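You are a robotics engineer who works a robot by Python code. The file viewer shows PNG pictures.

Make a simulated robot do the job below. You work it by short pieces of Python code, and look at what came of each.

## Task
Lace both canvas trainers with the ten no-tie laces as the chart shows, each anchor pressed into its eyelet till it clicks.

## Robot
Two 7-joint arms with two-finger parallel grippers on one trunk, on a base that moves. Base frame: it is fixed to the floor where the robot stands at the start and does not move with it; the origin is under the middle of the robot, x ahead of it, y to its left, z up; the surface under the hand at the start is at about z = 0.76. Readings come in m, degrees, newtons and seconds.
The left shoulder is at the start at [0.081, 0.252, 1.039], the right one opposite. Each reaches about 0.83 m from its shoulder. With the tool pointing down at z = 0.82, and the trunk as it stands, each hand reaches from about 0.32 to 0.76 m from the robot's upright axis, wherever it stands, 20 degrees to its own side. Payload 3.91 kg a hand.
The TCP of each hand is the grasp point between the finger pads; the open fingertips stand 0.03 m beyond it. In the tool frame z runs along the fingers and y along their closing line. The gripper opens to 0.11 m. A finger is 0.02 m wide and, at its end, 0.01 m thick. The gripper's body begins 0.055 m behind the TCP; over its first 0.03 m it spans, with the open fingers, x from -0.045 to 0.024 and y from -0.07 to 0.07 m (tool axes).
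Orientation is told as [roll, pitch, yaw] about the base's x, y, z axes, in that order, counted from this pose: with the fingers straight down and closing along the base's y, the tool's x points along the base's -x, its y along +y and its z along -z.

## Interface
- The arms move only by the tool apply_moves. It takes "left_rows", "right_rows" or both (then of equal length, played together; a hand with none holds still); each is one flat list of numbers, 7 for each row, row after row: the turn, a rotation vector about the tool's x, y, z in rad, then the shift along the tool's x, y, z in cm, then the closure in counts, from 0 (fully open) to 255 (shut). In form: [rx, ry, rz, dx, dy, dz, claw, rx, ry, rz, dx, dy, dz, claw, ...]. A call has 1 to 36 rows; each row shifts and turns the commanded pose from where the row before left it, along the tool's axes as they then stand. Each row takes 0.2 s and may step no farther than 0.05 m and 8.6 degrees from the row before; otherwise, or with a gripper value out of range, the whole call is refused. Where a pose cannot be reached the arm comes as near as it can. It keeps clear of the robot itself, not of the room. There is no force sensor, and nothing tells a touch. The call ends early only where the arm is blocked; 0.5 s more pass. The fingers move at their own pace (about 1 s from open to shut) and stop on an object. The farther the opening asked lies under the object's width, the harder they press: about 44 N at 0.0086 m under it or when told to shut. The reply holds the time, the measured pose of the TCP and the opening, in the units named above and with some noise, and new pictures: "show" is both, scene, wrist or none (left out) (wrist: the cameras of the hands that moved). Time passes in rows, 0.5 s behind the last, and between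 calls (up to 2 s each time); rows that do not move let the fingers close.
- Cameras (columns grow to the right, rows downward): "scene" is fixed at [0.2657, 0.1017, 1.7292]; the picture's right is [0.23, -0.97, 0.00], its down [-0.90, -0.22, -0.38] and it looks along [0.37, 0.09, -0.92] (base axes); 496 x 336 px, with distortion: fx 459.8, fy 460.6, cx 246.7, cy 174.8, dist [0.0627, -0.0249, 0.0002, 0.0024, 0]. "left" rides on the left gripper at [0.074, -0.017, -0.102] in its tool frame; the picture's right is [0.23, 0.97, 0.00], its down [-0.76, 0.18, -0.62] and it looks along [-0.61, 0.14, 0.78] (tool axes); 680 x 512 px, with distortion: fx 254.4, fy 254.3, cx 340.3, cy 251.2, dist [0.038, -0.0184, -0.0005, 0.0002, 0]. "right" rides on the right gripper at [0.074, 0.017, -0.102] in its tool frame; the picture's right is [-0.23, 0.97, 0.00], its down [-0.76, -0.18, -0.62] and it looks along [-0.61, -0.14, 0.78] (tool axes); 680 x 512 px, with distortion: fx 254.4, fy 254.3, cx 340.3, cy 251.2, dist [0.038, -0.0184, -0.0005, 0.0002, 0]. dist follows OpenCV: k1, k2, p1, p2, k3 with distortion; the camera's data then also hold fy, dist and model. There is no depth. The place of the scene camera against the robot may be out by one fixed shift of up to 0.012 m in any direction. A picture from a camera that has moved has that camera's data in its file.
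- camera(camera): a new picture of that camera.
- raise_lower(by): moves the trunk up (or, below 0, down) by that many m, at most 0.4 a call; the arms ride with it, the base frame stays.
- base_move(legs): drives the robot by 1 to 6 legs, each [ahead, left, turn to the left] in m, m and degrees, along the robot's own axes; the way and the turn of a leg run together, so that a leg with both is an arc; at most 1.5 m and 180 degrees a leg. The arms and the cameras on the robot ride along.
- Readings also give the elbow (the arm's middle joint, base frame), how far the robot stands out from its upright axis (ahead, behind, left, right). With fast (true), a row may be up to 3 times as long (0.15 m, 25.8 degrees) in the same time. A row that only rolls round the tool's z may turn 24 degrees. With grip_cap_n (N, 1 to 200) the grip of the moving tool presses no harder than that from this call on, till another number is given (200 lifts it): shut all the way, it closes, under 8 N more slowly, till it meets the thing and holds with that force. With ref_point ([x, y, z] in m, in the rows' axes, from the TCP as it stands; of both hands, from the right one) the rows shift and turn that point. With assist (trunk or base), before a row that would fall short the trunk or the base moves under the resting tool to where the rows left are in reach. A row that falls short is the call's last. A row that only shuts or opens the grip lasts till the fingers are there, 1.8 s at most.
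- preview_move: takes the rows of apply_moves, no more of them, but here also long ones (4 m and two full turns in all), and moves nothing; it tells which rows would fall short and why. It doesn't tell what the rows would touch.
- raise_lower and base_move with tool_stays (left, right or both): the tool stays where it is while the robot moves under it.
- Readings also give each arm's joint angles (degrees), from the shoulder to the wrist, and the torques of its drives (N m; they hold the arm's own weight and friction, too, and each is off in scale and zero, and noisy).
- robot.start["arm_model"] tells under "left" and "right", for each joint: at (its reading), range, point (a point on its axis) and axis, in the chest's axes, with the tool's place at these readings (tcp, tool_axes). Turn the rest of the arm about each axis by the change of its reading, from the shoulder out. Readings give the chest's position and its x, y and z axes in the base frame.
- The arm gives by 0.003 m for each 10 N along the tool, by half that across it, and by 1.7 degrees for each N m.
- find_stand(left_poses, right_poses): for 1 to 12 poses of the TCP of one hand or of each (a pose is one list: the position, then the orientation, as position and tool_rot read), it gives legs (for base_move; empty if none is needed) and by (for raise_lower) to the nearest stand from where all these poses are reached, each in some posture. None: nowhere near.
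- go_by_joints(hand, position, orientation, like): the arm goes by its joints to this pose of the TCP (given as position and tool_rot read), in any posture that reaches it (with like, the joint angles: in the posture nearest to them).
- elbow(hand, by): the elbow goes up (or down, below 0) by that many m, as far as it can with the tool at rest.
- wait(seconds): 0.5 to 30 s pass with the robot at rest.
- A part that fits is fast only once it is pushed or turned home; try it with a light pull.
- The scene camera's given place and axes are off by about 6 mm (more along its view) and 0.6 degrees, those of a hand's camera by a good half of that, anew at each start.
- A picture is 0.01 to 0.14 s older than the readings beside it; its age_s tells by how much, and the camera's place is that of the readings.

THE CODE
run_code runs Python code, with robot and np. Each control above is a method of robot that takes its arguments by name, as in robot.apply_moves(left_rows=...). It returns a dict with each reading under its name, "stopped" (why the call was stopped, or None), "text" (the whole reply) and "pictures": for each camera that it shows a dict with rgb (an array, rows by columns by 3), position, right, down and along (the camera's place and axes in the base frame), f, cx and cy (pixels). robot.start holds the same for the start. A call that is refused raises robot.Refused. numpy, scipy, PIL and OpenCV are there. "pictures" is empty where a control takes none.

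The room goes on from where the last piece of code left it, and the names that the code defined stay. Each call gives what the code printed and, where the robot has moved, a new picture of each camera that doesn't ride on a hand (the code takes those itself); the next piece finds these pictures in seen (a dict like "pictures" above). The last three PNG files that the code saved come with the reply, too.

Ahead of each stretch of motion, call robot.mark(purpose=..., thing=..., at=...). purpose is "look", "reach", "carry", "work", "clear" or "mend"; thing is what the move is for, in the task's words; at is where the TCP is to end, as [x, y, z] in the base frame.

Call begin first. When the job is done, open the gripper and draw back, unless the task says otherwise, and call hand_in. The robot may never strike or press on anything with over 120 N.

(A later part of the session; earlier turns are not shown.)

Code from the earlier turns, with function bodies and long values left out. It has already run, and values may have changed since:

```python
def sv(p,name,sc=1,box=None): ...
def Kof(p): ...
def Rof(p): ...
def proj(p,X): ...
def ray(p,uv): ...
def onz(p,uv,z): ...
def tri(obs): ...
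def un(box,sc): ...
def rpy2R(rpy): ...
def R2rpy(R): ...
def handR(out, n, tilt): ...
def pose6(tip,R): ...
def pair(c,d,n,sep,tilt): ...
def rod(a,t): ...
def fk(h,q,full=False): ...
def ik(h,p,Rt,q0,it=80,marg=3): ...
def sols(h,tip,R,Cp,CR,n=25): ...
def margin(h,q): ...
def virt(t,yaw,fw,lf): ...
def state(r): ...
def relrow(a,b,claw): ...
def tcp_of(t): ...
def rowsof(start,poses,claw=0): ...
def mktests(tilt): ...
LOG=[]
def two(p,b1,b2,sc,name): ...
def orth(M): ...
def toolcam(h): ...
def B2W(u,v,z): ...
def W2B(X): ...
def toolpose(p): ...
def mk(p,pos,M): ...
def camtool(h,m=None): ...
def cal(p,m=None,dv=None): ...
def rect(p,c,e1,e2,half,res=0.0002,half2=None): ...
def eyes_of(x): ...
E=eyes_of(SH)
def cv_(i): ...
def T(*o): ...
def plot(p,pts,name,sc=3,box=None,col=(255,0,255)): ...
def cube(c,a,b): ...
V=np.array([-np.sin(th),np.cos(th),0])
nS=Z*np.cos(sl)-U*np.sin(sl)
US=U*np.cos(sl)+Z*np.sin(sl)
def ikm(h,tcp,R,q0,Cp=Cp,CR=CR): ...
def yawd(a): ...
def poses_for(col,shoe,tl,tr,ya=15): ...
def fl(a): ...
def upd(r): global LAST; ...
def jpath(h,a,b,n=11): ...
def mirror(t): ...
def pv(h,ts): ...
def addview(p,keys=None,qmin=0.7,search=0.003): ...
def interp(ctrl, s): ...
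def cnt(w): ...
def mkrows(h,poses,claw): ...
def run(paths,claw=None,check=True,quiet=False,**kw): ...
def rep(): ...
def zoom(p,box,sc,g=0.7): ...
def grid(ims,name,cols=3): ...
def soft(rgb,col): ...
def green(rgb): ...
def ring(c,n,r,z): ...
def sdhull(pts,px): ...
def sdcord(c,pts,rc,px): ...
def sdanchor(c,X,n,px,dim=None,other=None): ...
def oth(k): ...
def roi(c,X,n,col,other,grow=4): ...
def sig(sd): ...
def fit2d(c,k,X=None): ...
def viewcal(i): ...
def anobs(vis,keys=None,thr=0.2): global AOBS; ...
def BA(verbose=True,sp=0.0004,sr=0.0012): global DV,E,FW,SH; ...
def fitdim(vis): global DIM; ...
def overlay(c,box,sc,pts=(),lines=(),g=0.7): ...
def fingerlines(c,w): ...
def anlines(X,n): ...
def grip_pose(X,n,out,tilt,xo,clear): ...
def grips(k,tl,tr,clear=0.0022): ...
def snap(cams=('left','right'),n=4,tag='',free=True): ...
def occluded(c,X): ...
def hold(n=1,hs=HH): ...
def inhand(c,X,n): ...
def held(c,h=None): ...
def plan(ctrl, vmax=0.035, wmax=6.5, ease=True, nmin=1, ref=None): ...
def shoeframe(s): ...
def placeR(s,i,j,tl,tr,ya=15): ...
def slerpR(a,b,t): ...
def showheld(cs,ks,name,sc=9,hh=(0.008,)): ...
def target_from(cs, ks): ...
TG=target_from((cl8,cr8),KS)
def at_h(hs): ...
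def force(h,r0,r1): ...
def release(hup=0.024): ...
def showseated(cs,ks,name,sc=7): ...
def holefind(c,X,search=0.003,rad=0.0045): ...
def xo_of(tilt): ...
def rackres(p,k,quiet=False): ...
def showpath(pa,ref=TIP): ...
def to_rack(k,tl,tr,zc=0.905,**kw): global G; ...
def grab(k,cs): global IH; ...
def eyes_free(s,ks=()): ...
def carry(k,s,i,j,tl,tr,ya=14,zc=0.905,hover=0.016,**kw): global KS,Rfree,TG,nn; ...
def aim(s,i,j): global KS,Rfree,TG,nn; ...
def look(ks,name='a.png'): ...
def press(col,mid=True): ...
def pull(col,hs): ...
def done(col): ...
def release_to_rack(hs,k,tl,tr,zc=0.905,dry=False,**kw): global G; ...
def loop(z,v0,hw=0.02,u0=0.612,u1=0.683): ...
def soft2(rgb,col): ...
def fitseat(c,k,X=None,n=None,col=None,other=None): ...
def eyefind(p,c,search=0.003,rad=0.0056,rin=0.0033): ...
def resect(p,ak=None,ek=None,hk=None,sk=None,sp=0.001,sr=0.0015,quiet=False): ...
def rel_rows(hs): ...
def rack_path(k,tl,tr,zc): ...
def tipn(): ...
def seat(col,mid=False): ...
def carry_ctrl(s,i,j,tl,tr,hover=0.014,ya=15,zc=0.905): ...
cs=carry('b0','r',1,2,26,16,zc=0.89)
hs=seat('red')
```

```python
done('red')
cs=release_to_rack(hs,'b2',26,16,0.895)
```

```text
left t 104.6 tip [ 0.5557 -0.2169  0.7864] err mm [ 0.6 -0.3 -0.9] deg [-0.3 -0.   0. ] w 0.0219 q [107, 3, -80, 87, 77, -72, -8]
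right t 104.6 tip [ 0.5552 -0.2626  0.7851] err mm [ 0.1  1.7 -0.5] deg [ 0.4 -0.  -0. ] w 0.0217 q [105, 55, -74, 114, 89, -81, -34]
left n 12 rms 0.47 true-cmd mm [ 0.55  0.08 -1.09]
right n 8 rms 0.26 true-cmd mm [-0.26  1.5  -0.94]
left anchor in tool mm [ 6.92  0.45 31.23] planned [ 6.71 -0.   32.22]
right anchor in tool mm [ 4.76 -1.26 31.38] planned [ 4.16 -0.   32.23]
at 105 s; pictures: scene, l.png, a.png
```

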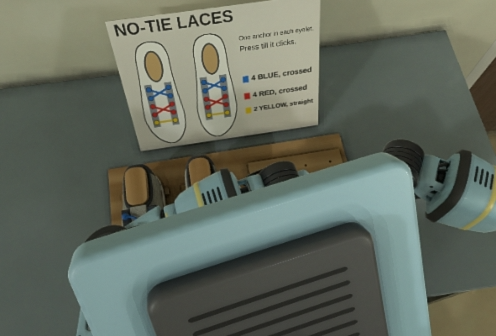

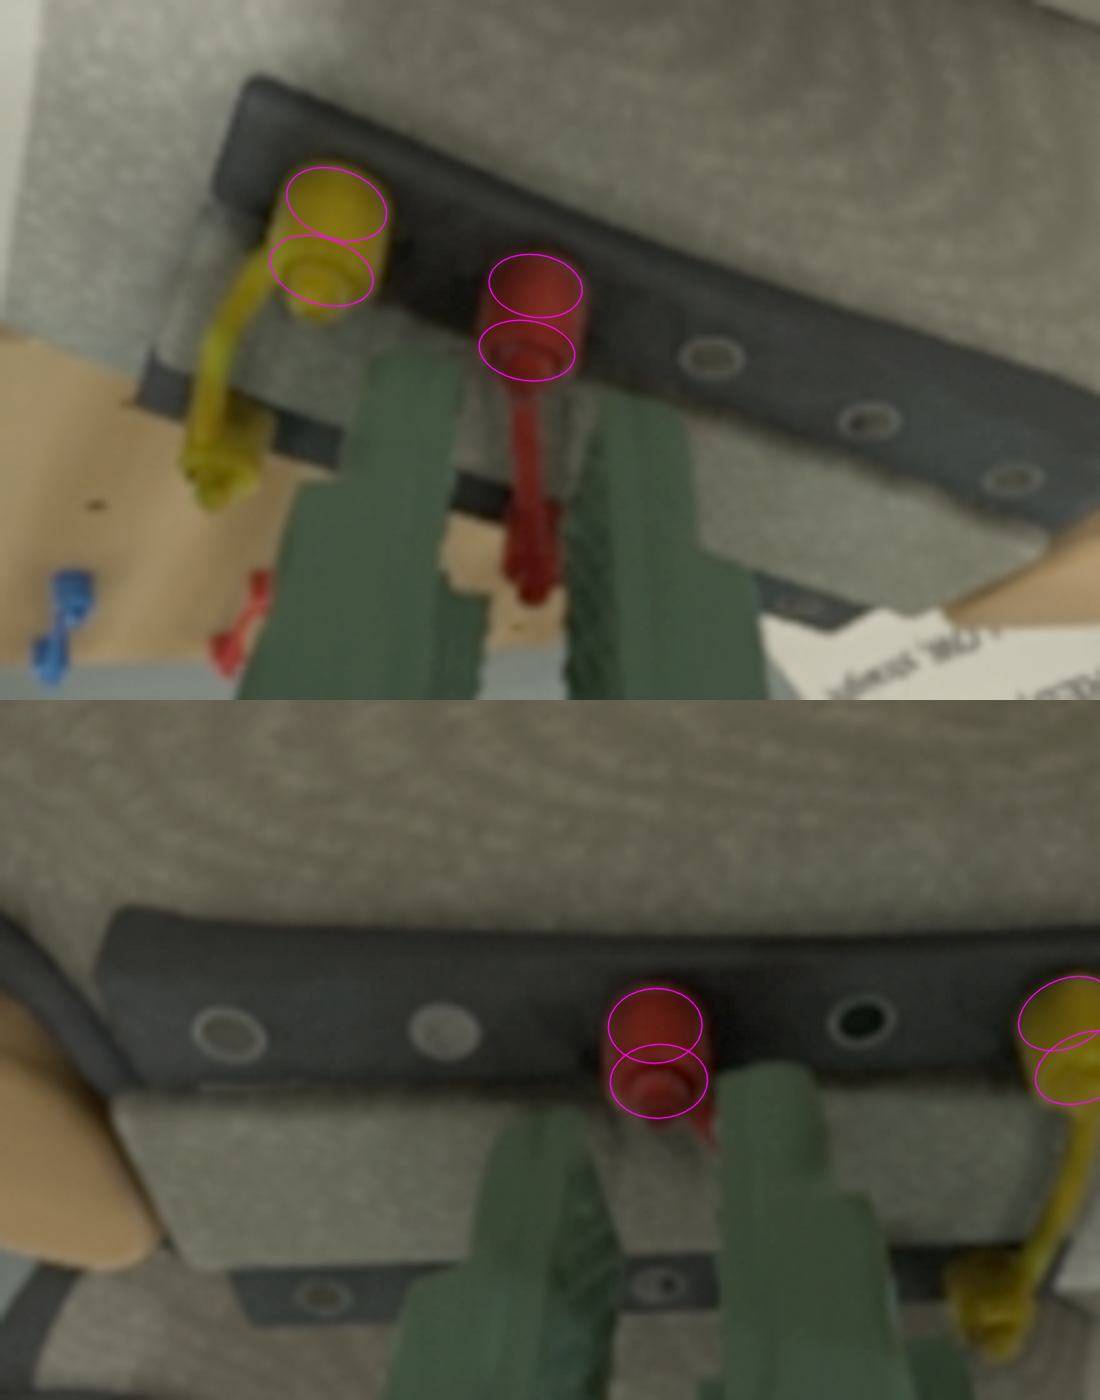

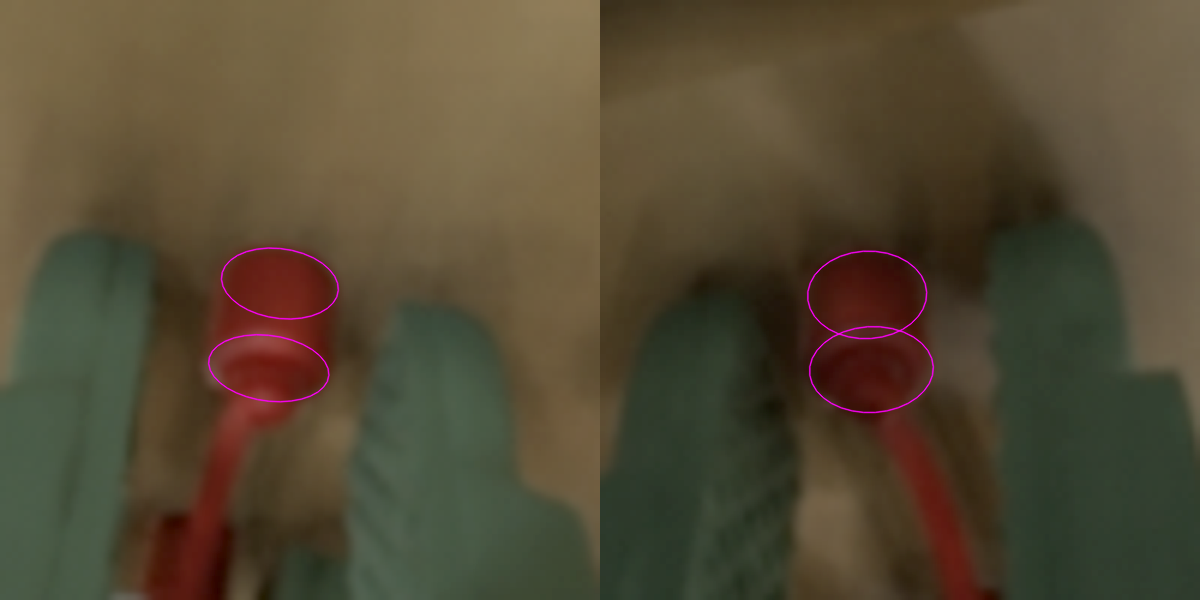

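```python
cg=grab('b2',cs)
cs=carry('b2','r',2,1,26,16,zc=0.905)
```

```text
left t 105.3 tip [ 0.5555 -0.2171  0.7867] err mm [-0.1 -0.8 -1.1] deg [-0.3 -0.   0. ] w 0.0107 q [107, 3, -80, 87, 77, -72, -9]
right t 105.3 tip [ 0.5554 -0.2648  0.785 ] err mm [-1.   0.1 -1. ] deg [ 0.2 -0.   0. ] w 0.0105 q [105, 55, -74, 114, 90, -81, -34]
left n 12 rms 0.5 true-cmd mm [ 1.08 -0.13 -0.13]
right n 9 rms 0.26 true-cmd mm [-0.22  1.38 -0.57]
left in hand [ 7.38 -0.63 32.68]
right in hand [ 4.34  0.04 32.36]
left t 108.9 tip [0.5307 0.0405 0.8762] err mm [ 0.3 -0.5 -0.7] deg [ 0.2  0.4 -0. ] w 0.0107 q [109, 47, -66, 128, 84, -80, -29]
right t 108.9 tip [0.51   0.001  0.8669] err mm [ 0.7  1.3 -0.8] deg [-0.1  0.2  0.3] w 0.0105 q [121, 14, -82, 120, 66, -88, 26]
left n 7 rms 0.2 true-cmd mm [ 0.53 -0.41 -0.63]
right n 4 rms 0.25 true-cmd mm [ 0.78  0.84 -0.73]
[('rL0s', [0.0, 0.6]), ('rL1s', [-0.3, 0.1]), ('rL2', [-0.0, 0.1]), ('rL3', [0.0, 0.1]), ('rR3', [0.2, 0.0]), ('rL4', [-0.1, -0.2]), ('rR4', [0.1, -0.1])]
[('rR2s', [0.2, 0.6]), ('rR1', [-0.1, -0.2]), ('rR3', [-0.0, -0.0]), ('rR4', [0.1, 0.1])]
left base-eyelet mm (along,across,up) [ 0.28 -0.4  15.25] axis off 0.29
right base-eyelet mm (along,across,up) [ 0.52  0.84 15.06] axis off 0.19
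at 109 s; pictures: scene, b.png, l.png
```

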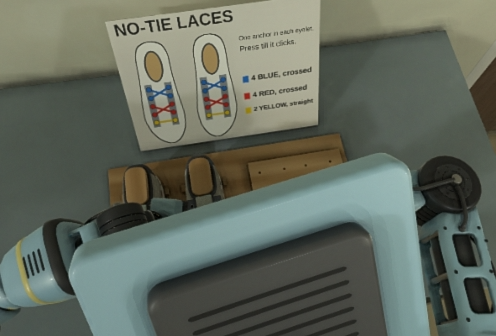

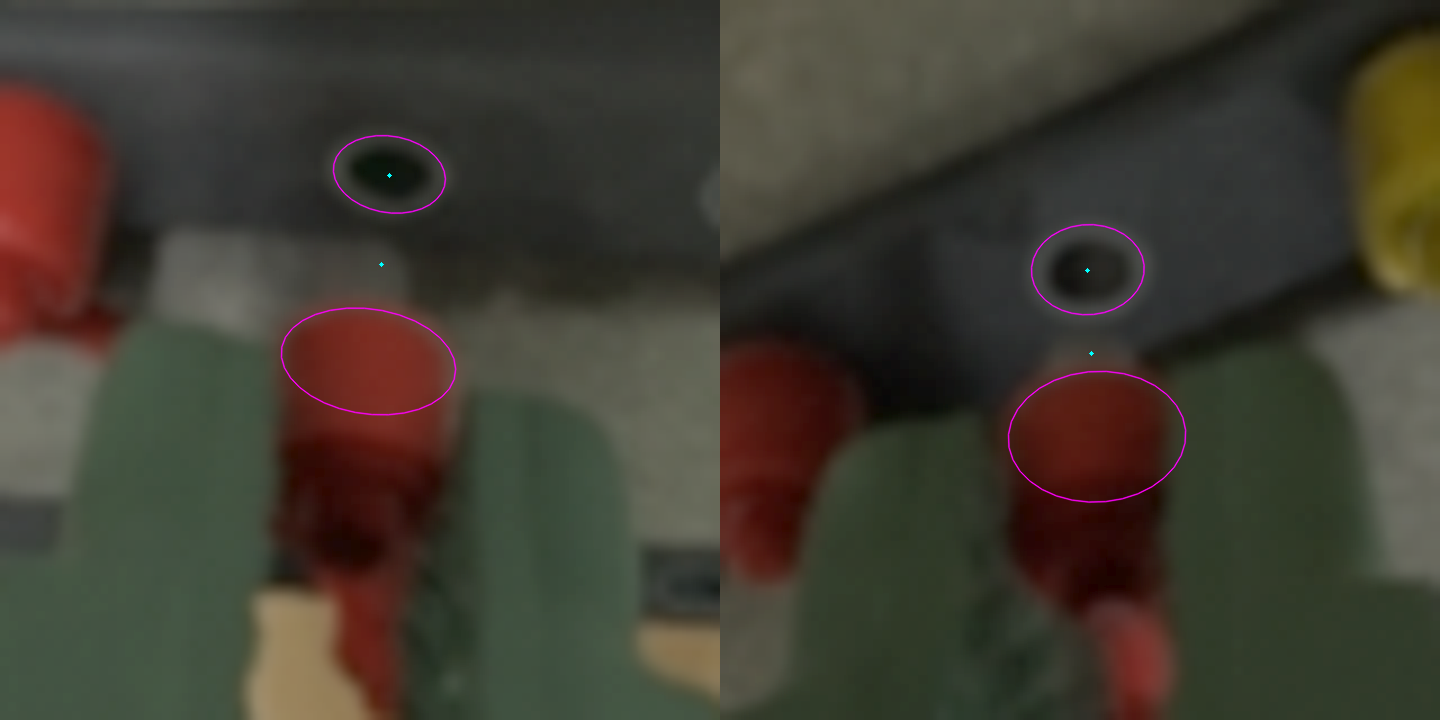

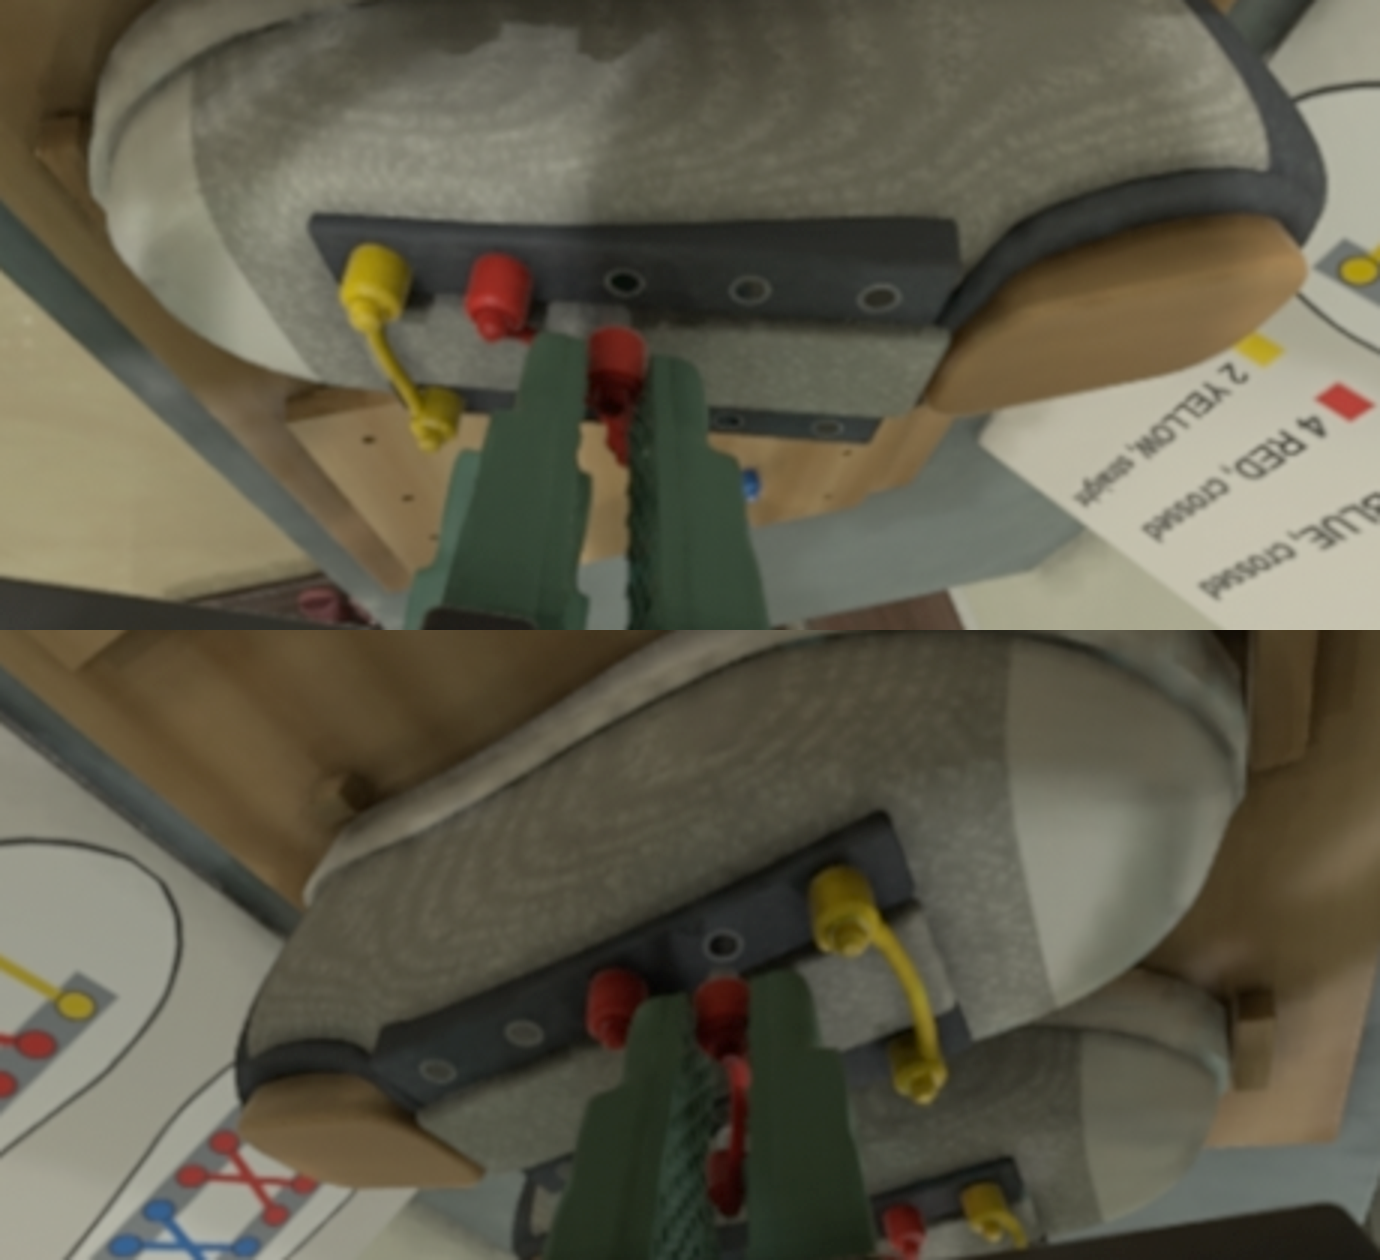

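```python
TG['left']=(TG['left'][0]+0.0005*US,TG['left'][1])
hs=seat('red',mid=True)
```

```text
left n 5 rms 0.24 true-cmd mm [-0.86 -0.27  3.93]
right n 2 rms 0.1 true-cmd mm [-1.12  0.6   3.82]
left base-eyelet mm (along,across,up) [0.6  0.15 3.76] axis off 0.24
right base-eyelet mm (along,across,up) [-0.38 -0.21  3.9 ] axis off 0.13
force [[1.0, -2.6, -8.8], [-0.4, -0.5, -8.1]]
left t 111.0 tip [0.535  0.0413 0.8611] err mm [-2.9 -0.   5.6] deg [-0.3 -0.  -0. ] w 0.0106 q [107, 47, -68, 127, 82, -77, -30]
right t 111.0 tip [ 0.5135 -0.001   0.8531] err mm [-2.7 -0.   6.8] deg [ 0.4 -0.5  0. ] w 0.0105 q [119, 14, -84, 120, 63, -86, 26]
left n 5 rms 0.34 true-cmd mm [-1.72 -0.17  5.56]
right n 2 rms 0.09 true-cmd mm [-2.17  0.57  6.4 ]
left base-eyelet mm (along,across,up) [ 0.31  0.22 -0.94] axis off 0.05
right base-eyelet mm (along,across,up) [-0.56 -0.21  0.17] axis off 0.53
force [[1.9, -2.6, -12.3], [-2.4, -0.0, -11.9]]
travel from hover mm [15.63 14.19]
left t 111.8 tip [0.5349 0.0411 0.8611] err mm [-0.3 -0.3 -2. ] deg [-0.   0.4  0.1] w 0.0105 q [107, 47, -68, 127, 82, -78, -30]
right t 111.8 tip [ 0.5135 -0.0011  0.8531] err mm [ 0.5 -0.  -1.7] deg [0.1 0.1 0.1] w 0.0105 q [119, 14, -84, 120, 64, -86, 26]
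left n 4 rms 0.2 true-cmd mm [ 0.83 -0.31 -2.15]
right n 2 rms 0.05 true-cmd mm [ 0.74  0.49 -2.27]
left base-eyelet mm (along,across,up) [ 0.29  0.09 -0.99] axis off 0.36
right base-eyelet mm (along,across,up) [-0.53 -0.34  0.21] axis off 0.19
force [[1.9, 2.7, 4.1], [-1.8, -4.2, 6.8]]
rise under pull mm [0.02 0.03]
at 112 s; pictures: scene, a.png, b.png
```

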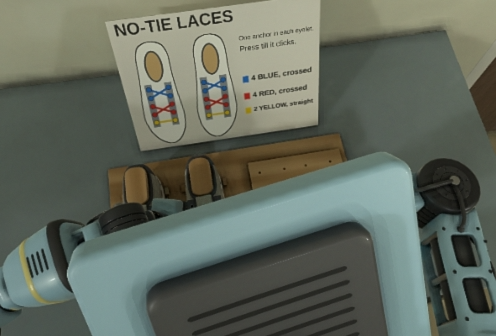

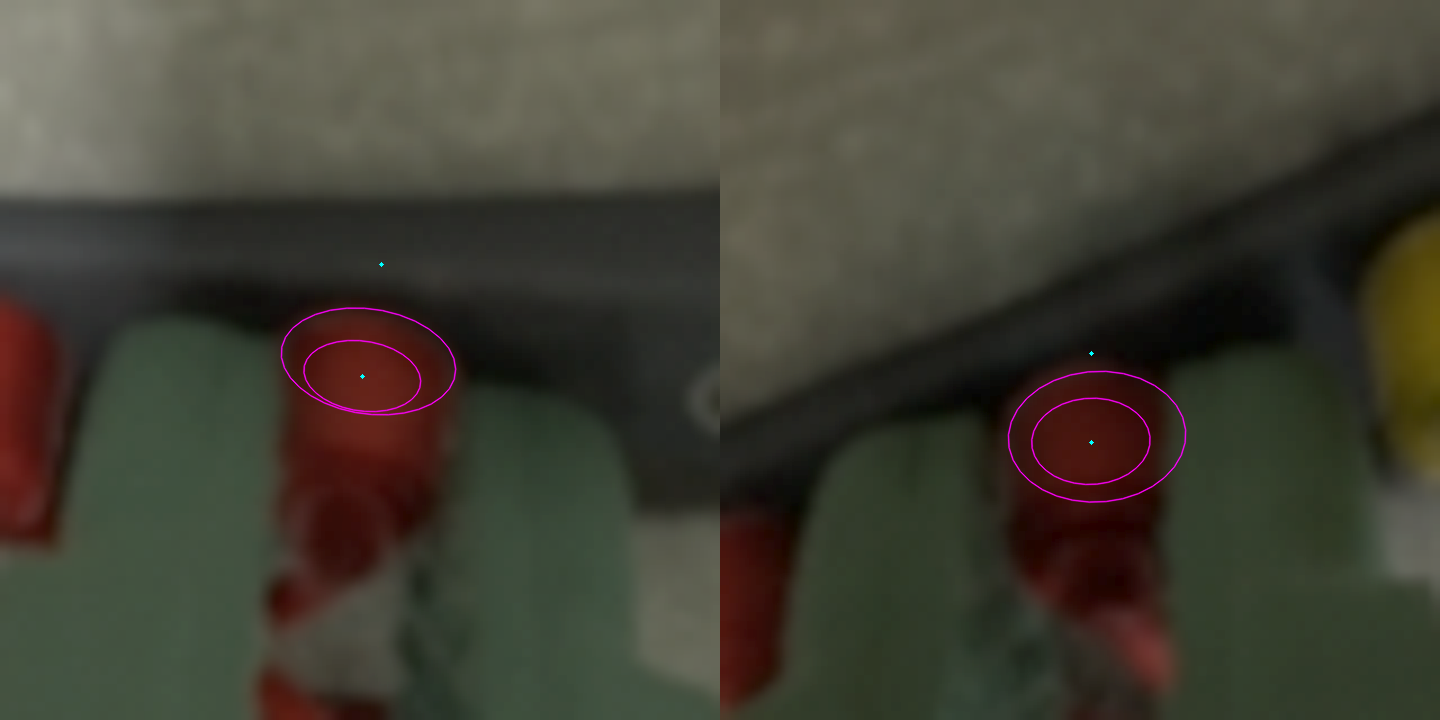

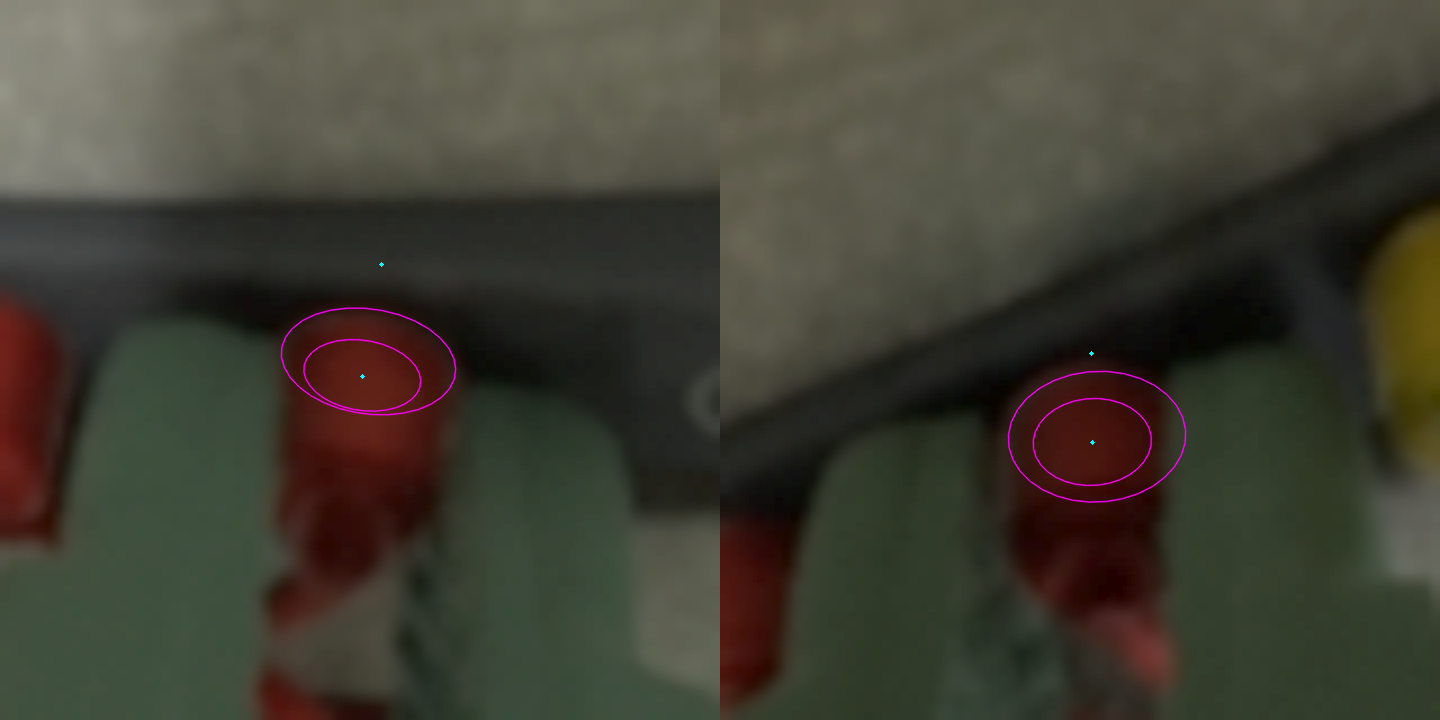

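```python
done('red')
cs=release_to_rack(hs,'b1',26,16,0.895)
```

```text
left t 116.6 tip [ 0.4984 -0.2171  0.7869] err mm [ 1.2 -0.6 -0.3] deg [-0.   0.1  0.2] w 0.0223 q [106, 4, -81, 98, 72, -74, 3]
right t 116.6 tip [ 0.4966 -0.2648  0.7866] err mm [-0.8 -0.3  1. ] deg [ 0.  -0.1  0.2] w 0.0215 q [104, 61, -76, 127, 88, -79, -27]
left n 11 rms 0.44 true-cmd mm [ 1.82 -0.21 -0.26]
right n 7 rms 0.3 true-cmd mm [-0.48  1.18  0.01]
left anchor in tool mm [ 7.54 -0.79 31.88] planned [ 6.71 -0.   32.22]
right anchor in tool mm [ 4.71 -1.47 32.4 ] planned [ 4.16 -0.   32.23]
at 117 s; pictures: scene, l.png, a.png
```

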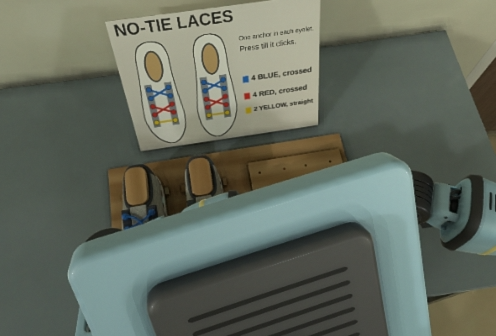

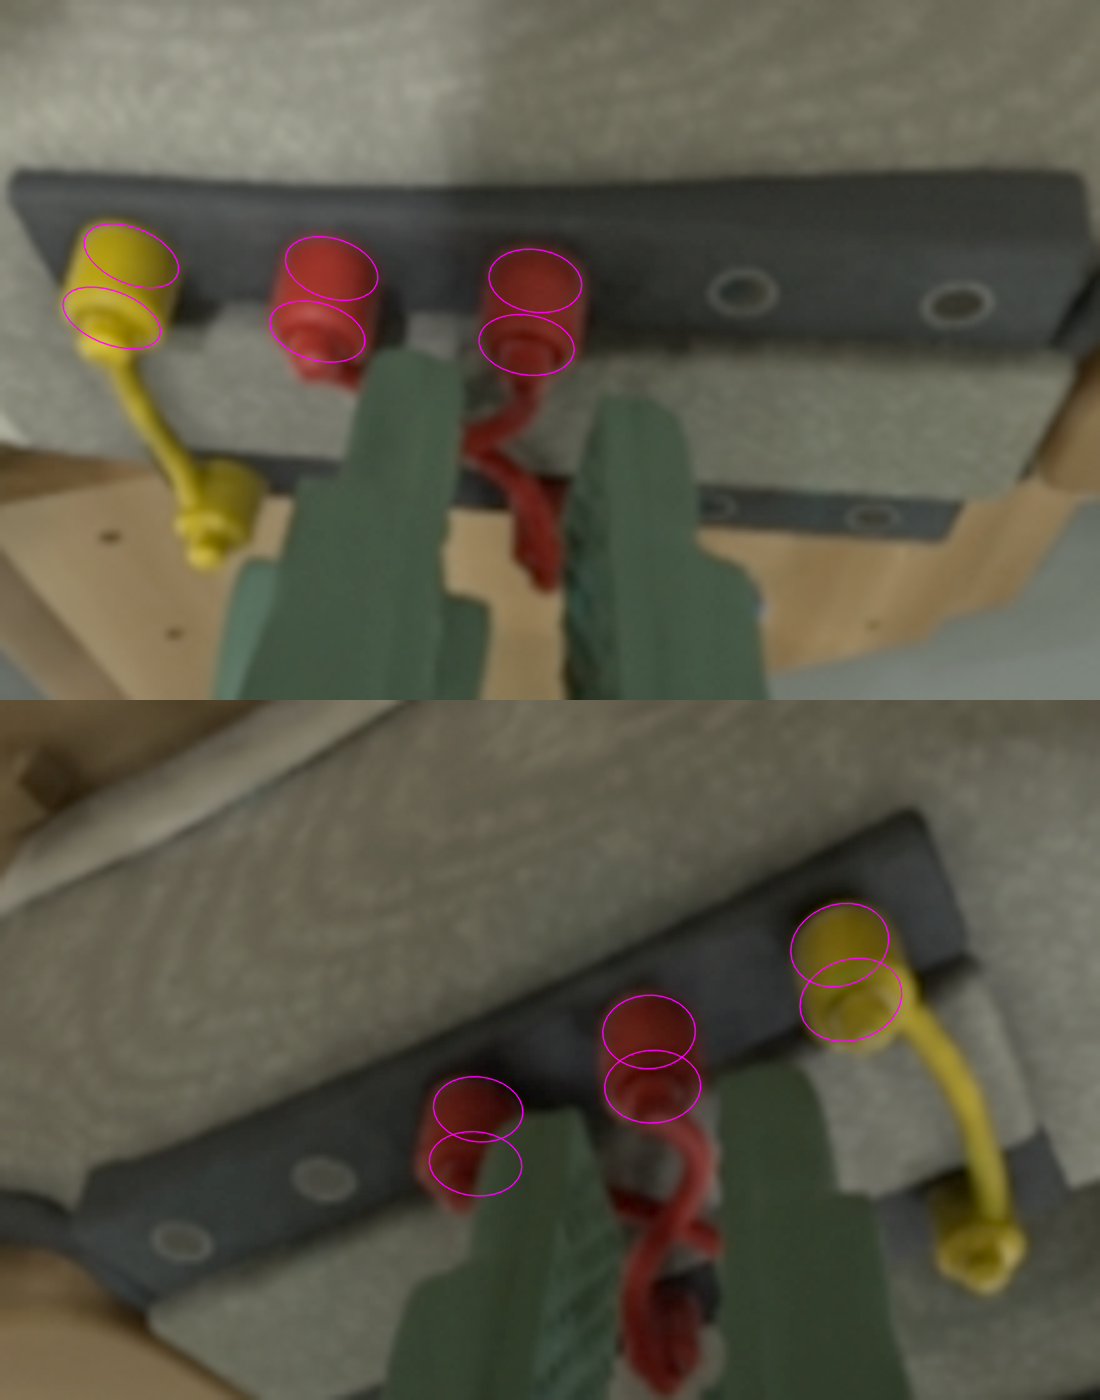

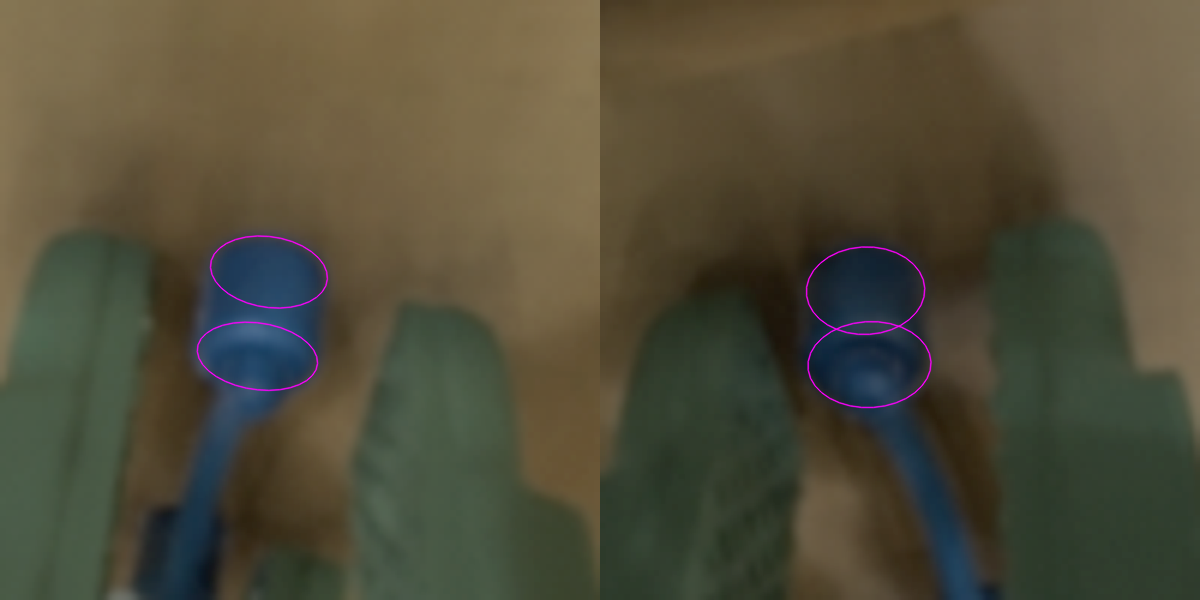

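```python
print([ (i,o['left']['tag']) for i,o in enumerate(LOG) if 'left' in o][-9:])
ims=[]
for o in LOG[-6:-1]:
    c=resect(o['right'],None,['rR3','rR4'],sk=[],quiet=True)
    uv=proj(c,E['rR2']+0.006*nS)[0].astype(int);box=(uv[0]-25,uv[1]-25,uv[0]+25,uv[1]+25)
    ims.append(overlay(c,box,9,lines=anlines(E['rR2'],nS),pts=[E['rR2']+nS*0.014],g=0.6));print(o['right']['tag'],o['right']['w'])
o=LOG[-8];c=resect(o['right'],None,['rR3','rR4'],sk=[],quiet=True);print(o['right']['tag'])
grid(ims,'a.png',3)
```

```text
[(55, 'released'), (56, 'at b2'), (57, 'gripped b2'), (58, 'hover'), (59, 'look'), (60, 'look'), (61, 'look'), (62, 'released'), (63, 'at b1')]
hover 0.0105
look 0.0105
look 0.0105
look 0.0105
released 0.0148
at b2
at 117 s; pictures: a.png
```

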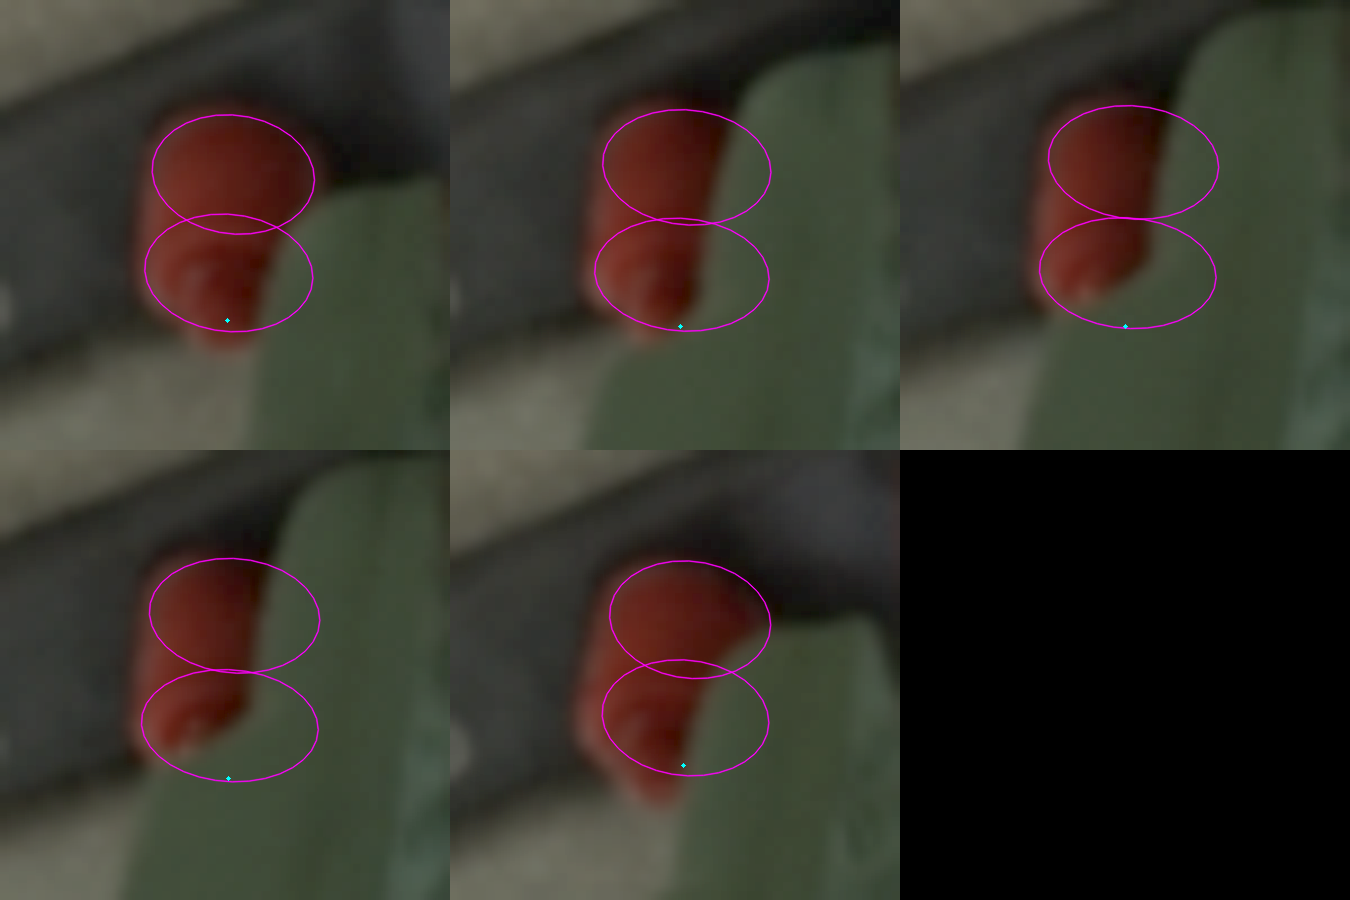

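```python
cg=grab('b1',cs)
cs=carry('b1','r',3,4,26,16,zc=0.905)
def inspect(cs,s,name='a.png'):
    ims=[]
    for c in cs:
        for i in range(5):
            k=s+c['cam'][0].upper()+str(i);uv=proj(c,E[k]+0.006*nS)[0].astype(int);box=(uv[0]-25,uv[1]-25,uv[0]+25,uv[1]+25)
            ims.append(overlay(c,box,6,lines=anlines(E[k],nS),pts=[E[k]+nS*0.014],g=0.6))
    grid(ims,name,5)
inspect(cs,'r')
```

```text
left t 117.5 tip [ 0.4988 -0.2163  0.7864] err mm [ 2.1 -0.4 -0.7] deg [-0.  -0.   0.2] w 0.0106 q [106, 4, -81, 99, 72, -74, 3]
right t 117.5 tip [ 0.4974 -0.2634  0.7846] err mm [-1.4  1.5 -0.8] deg [ 0.  -0.1  0.1] w 0.0108 q [104, 61, -76, 126, 88, -79, -27]
left n 11 rms 0.39 true-cmd mm [ 1.85 -0.01 -0.42]
right n 7 rms 0.25 true-cmd mm [-0.15  1.15  0.2 ]
left in hand [ 6.71 -0.14 32.04]
right in hand [ 4.35  0.33 32.46]
left t 121.2 tip [0.557  0.041  0.8838] err mm [-0.3 -0.6 -0.9] deg [ 0.4 -0.1 -0. ] w 0.0106 q [107, 48, -67, 132, 70, -76, 1]
right t 121.2 tip [0.5785 0.0013 0.8905] err mm [-1.2  1.4 -0.2] deg [ 0.2  0.1 -0.1] w 0.0108 q [122, 14, -79, 102, 78, -84, -19]
left n 5 rms 0.3 true-cmd mm [ 0.81  1.11 -0.99]
right n 4 rms 0.3 true-cmd mm [ 0.15  1.73 -0.07]
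[('rL0s', [0.1, -0.1]), ('rL1s', [-0.5, -0.5]), ('rL2s', [-0.0, 0.6]), ('rL3', [0.2, 0.1]), ('rL4', [-0.1, -0.1])]
[('rR0s', [-0.6, 0.1]), ('rR2s', [0.4, -0.4]), ('rR1s', [0.1, 0.3]), ('rR3', [-0.0, 0.0])]
left base-eyelet mm (along,across,up) [ 0.48  1.12 14.81] axis off 0.14
right base-eyelet mm (along,across,up) [ 0.12  1.73 15.87] axis off 0.15
at 121 s; pictures: scene, b.png, l.png, a.png
```

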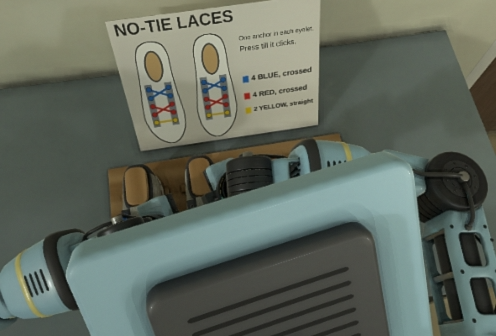

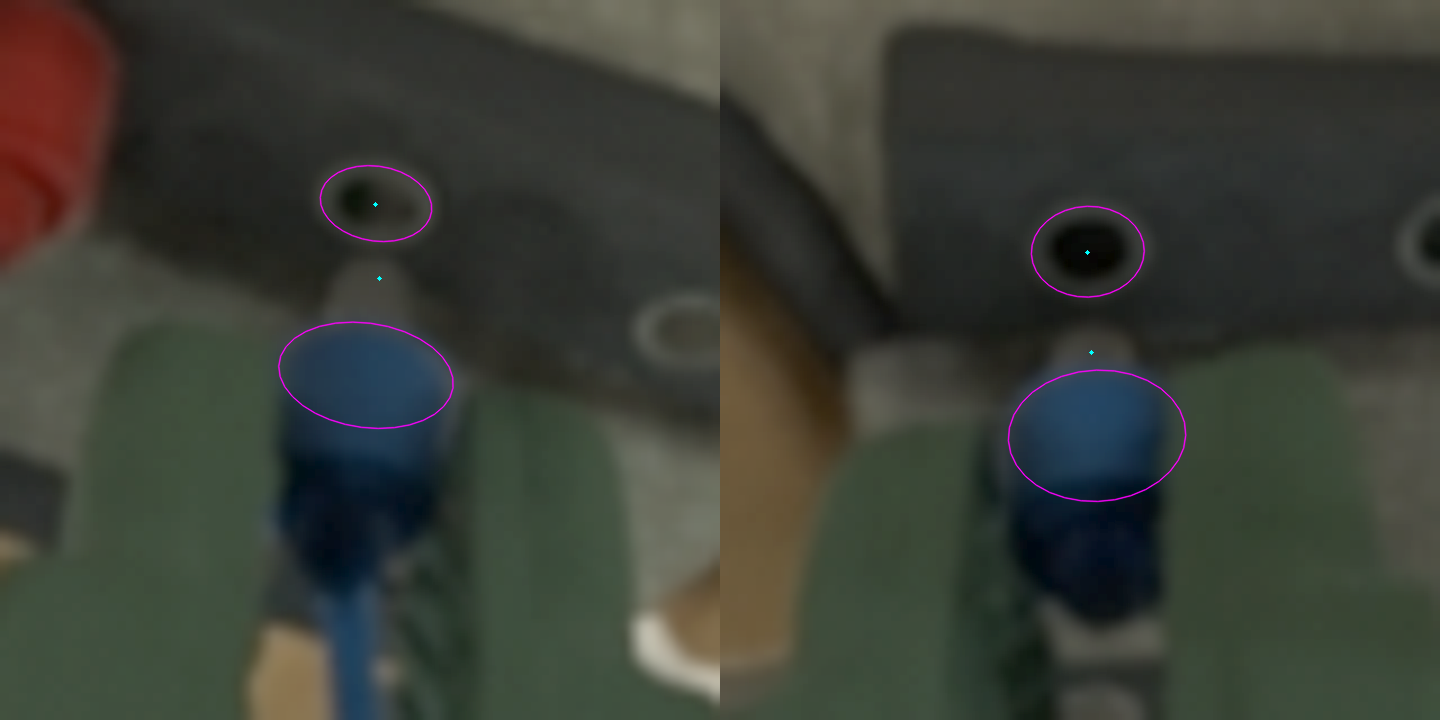

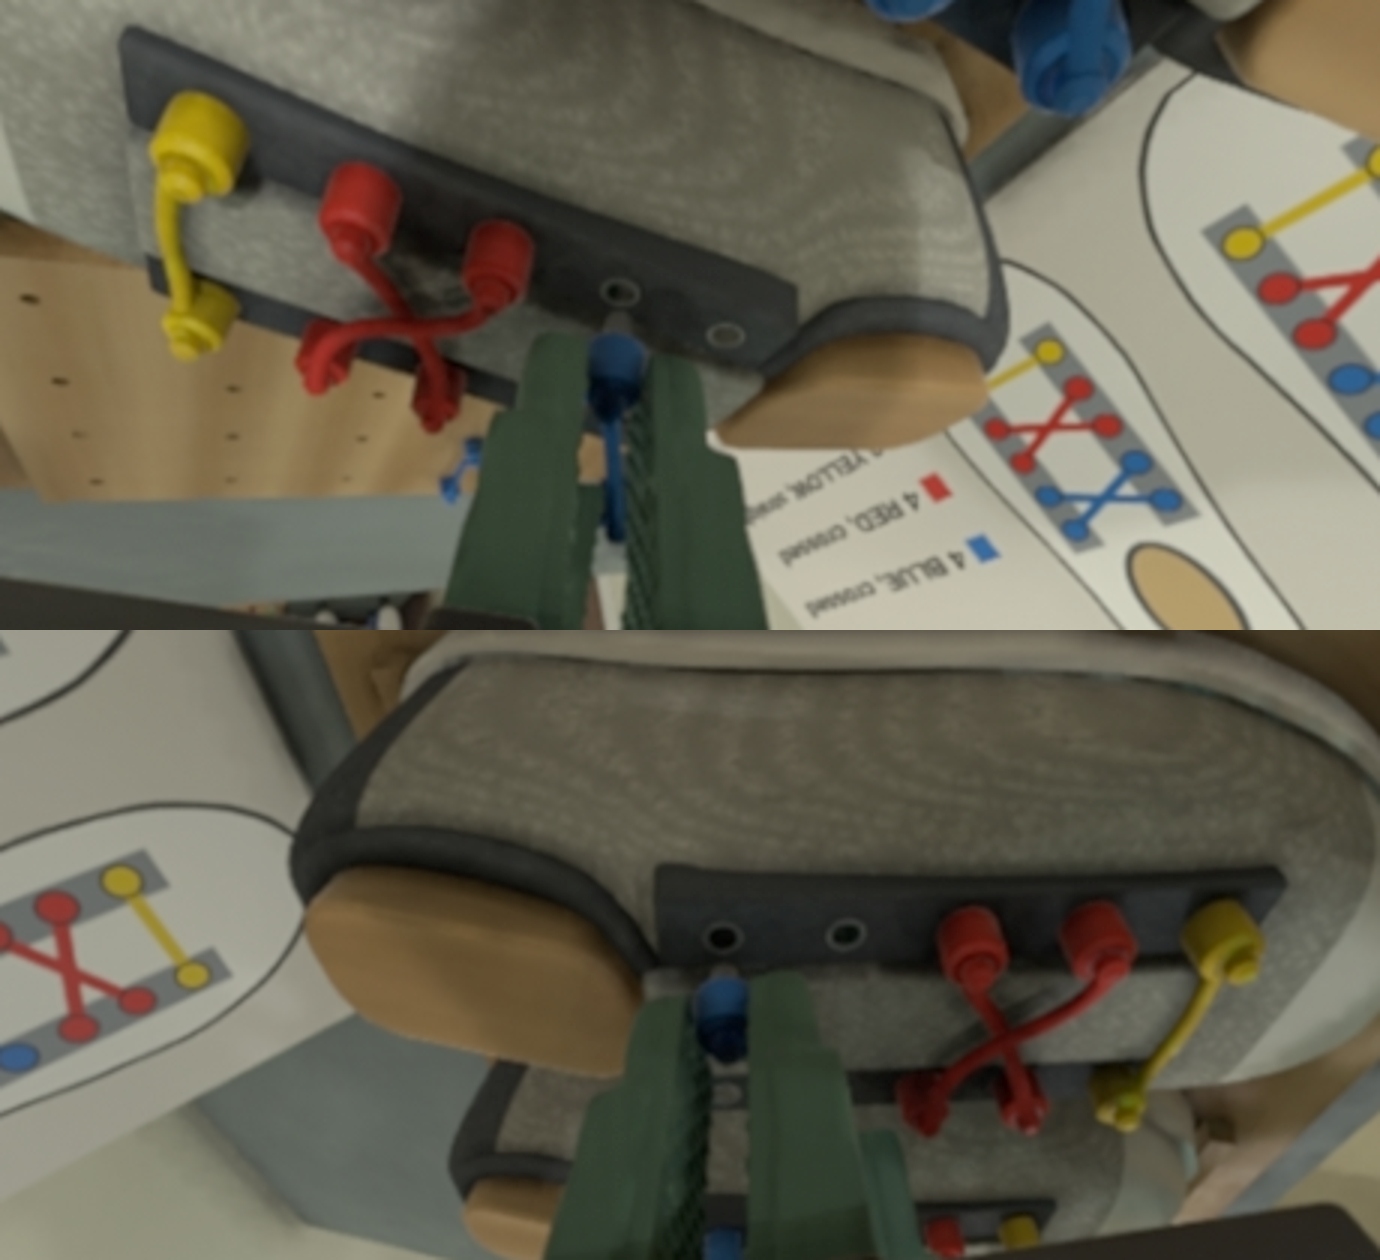

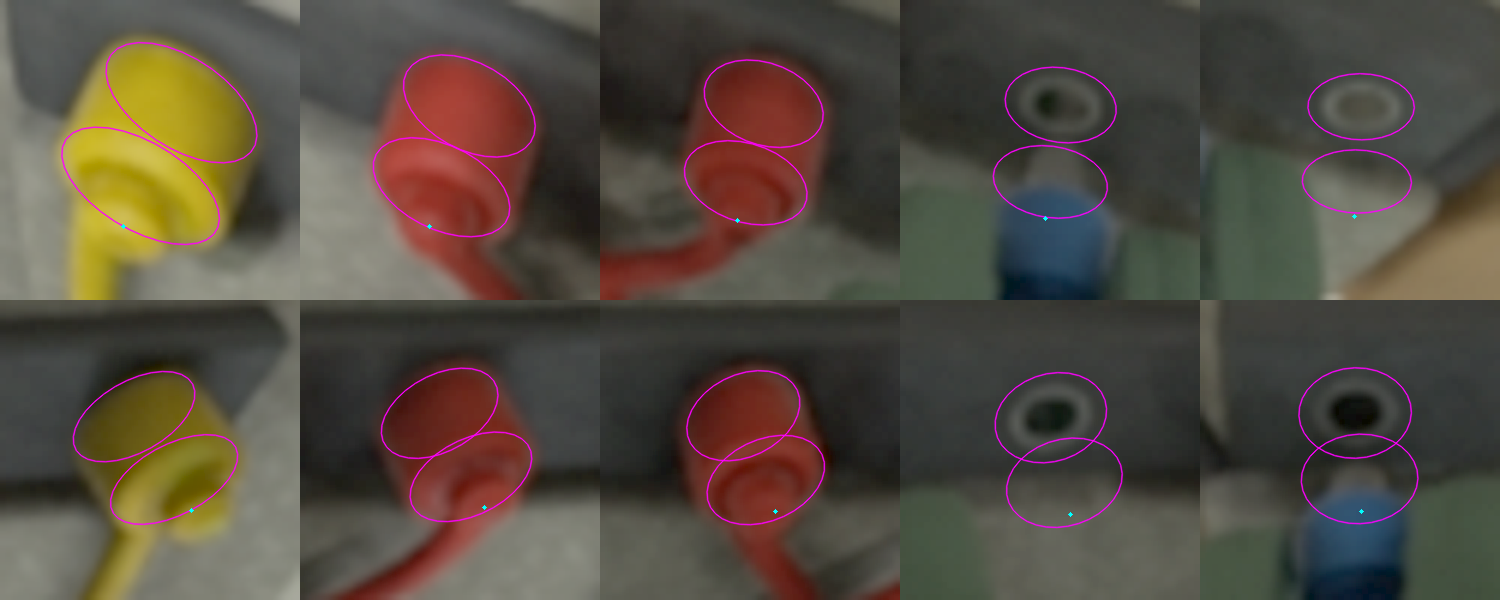

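```python
TG['left']=(TG['left'][0]+0.0005*US+0.0001*V,TG['left'][1])
hs=seat('blue',mid=True)
```

```text
left n 4 rms 0.46 true-cmd mm [-1.19  1.14  3.59]
right n 5 rms 0.4 true-cmd mm [-1.03  1.62  2.87]
left base-eyelet mm (along,across,up) [0.04 0.15 3.98] axis off 0.34
right base-eyelet mm (along,across,up) [-0.18 -0.09  2.16] axis off 0.33
force [[0.1, -2.2, -6.3], [-0.3, -2.0, -4.2]]
left t 123.5 tip [0.5629 0.0406 0.8708] err mm [-1.5  0.1  7.2] deg [-0.  -0.4  0. ] w 0.011 q [105, 48, -68, 130, 68, -74, 0]
right t 123.5 tip [ 0.5837 -0.0008  0.8751] err mm [-3.2  0.9  6.7] deg [ 0.1 -0.2  0. ] w 0.0106 q [121, 14, -81, 101, 76, -82, -20]
left n 3 rms 0.28 true-cmd mm [-2.06  1.32  6.13]
right n 4 rms 0.34 true-cmd mm [-1.9   1.66  6.01]
left base-eyelet mm (along,across,up) [-0.    0.31  0.14] axis off 0.34
right base-eyelet mm (along,across,up) [-0.04 -0.04 -1.08] axis off 0.31
force [[1.4, -3.6, -10.8], [0.5, 0.4, -12.3]]
travel from hover mm [14.15 16.22]
left t 124.4 tip [0.5602 0.0399 0.8695] err mm [-1.1 -0.6 -2.6] deg [0.2 0.3 0. ] w 0.011 q [106, 48, -68, 130, 68, -75, 1]
right t 124.4 tip [ 0.5839 -0.0014  0.8753] err mm [-0.4  0.5 -0.6] deg [-0.   0.1 -0.1] w 0.0106 q [121, 14, -80, 102, 77, -83, -20]
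left n 4 rms 0.46 true-cmd mm [ 0.81  1.51 -2.45]
right n 4 rms 0.36 true-cmd mm [ 0.67  1.54 -1.4 ]
left base-eyelet mm (along,across,up) [0.01 0.5  0.27] axis off 0.36
right base-eyelet mm (along,across,up) [ 0.08 -0.21 -0.99] axis off 0.09
force [[1.6, -0.0, 4.2], [0.5, -1.9, -0.5]]
rise under pull mm [-0.38  0.08]
at 124 s; pictures: scene, a.png, b.png
```

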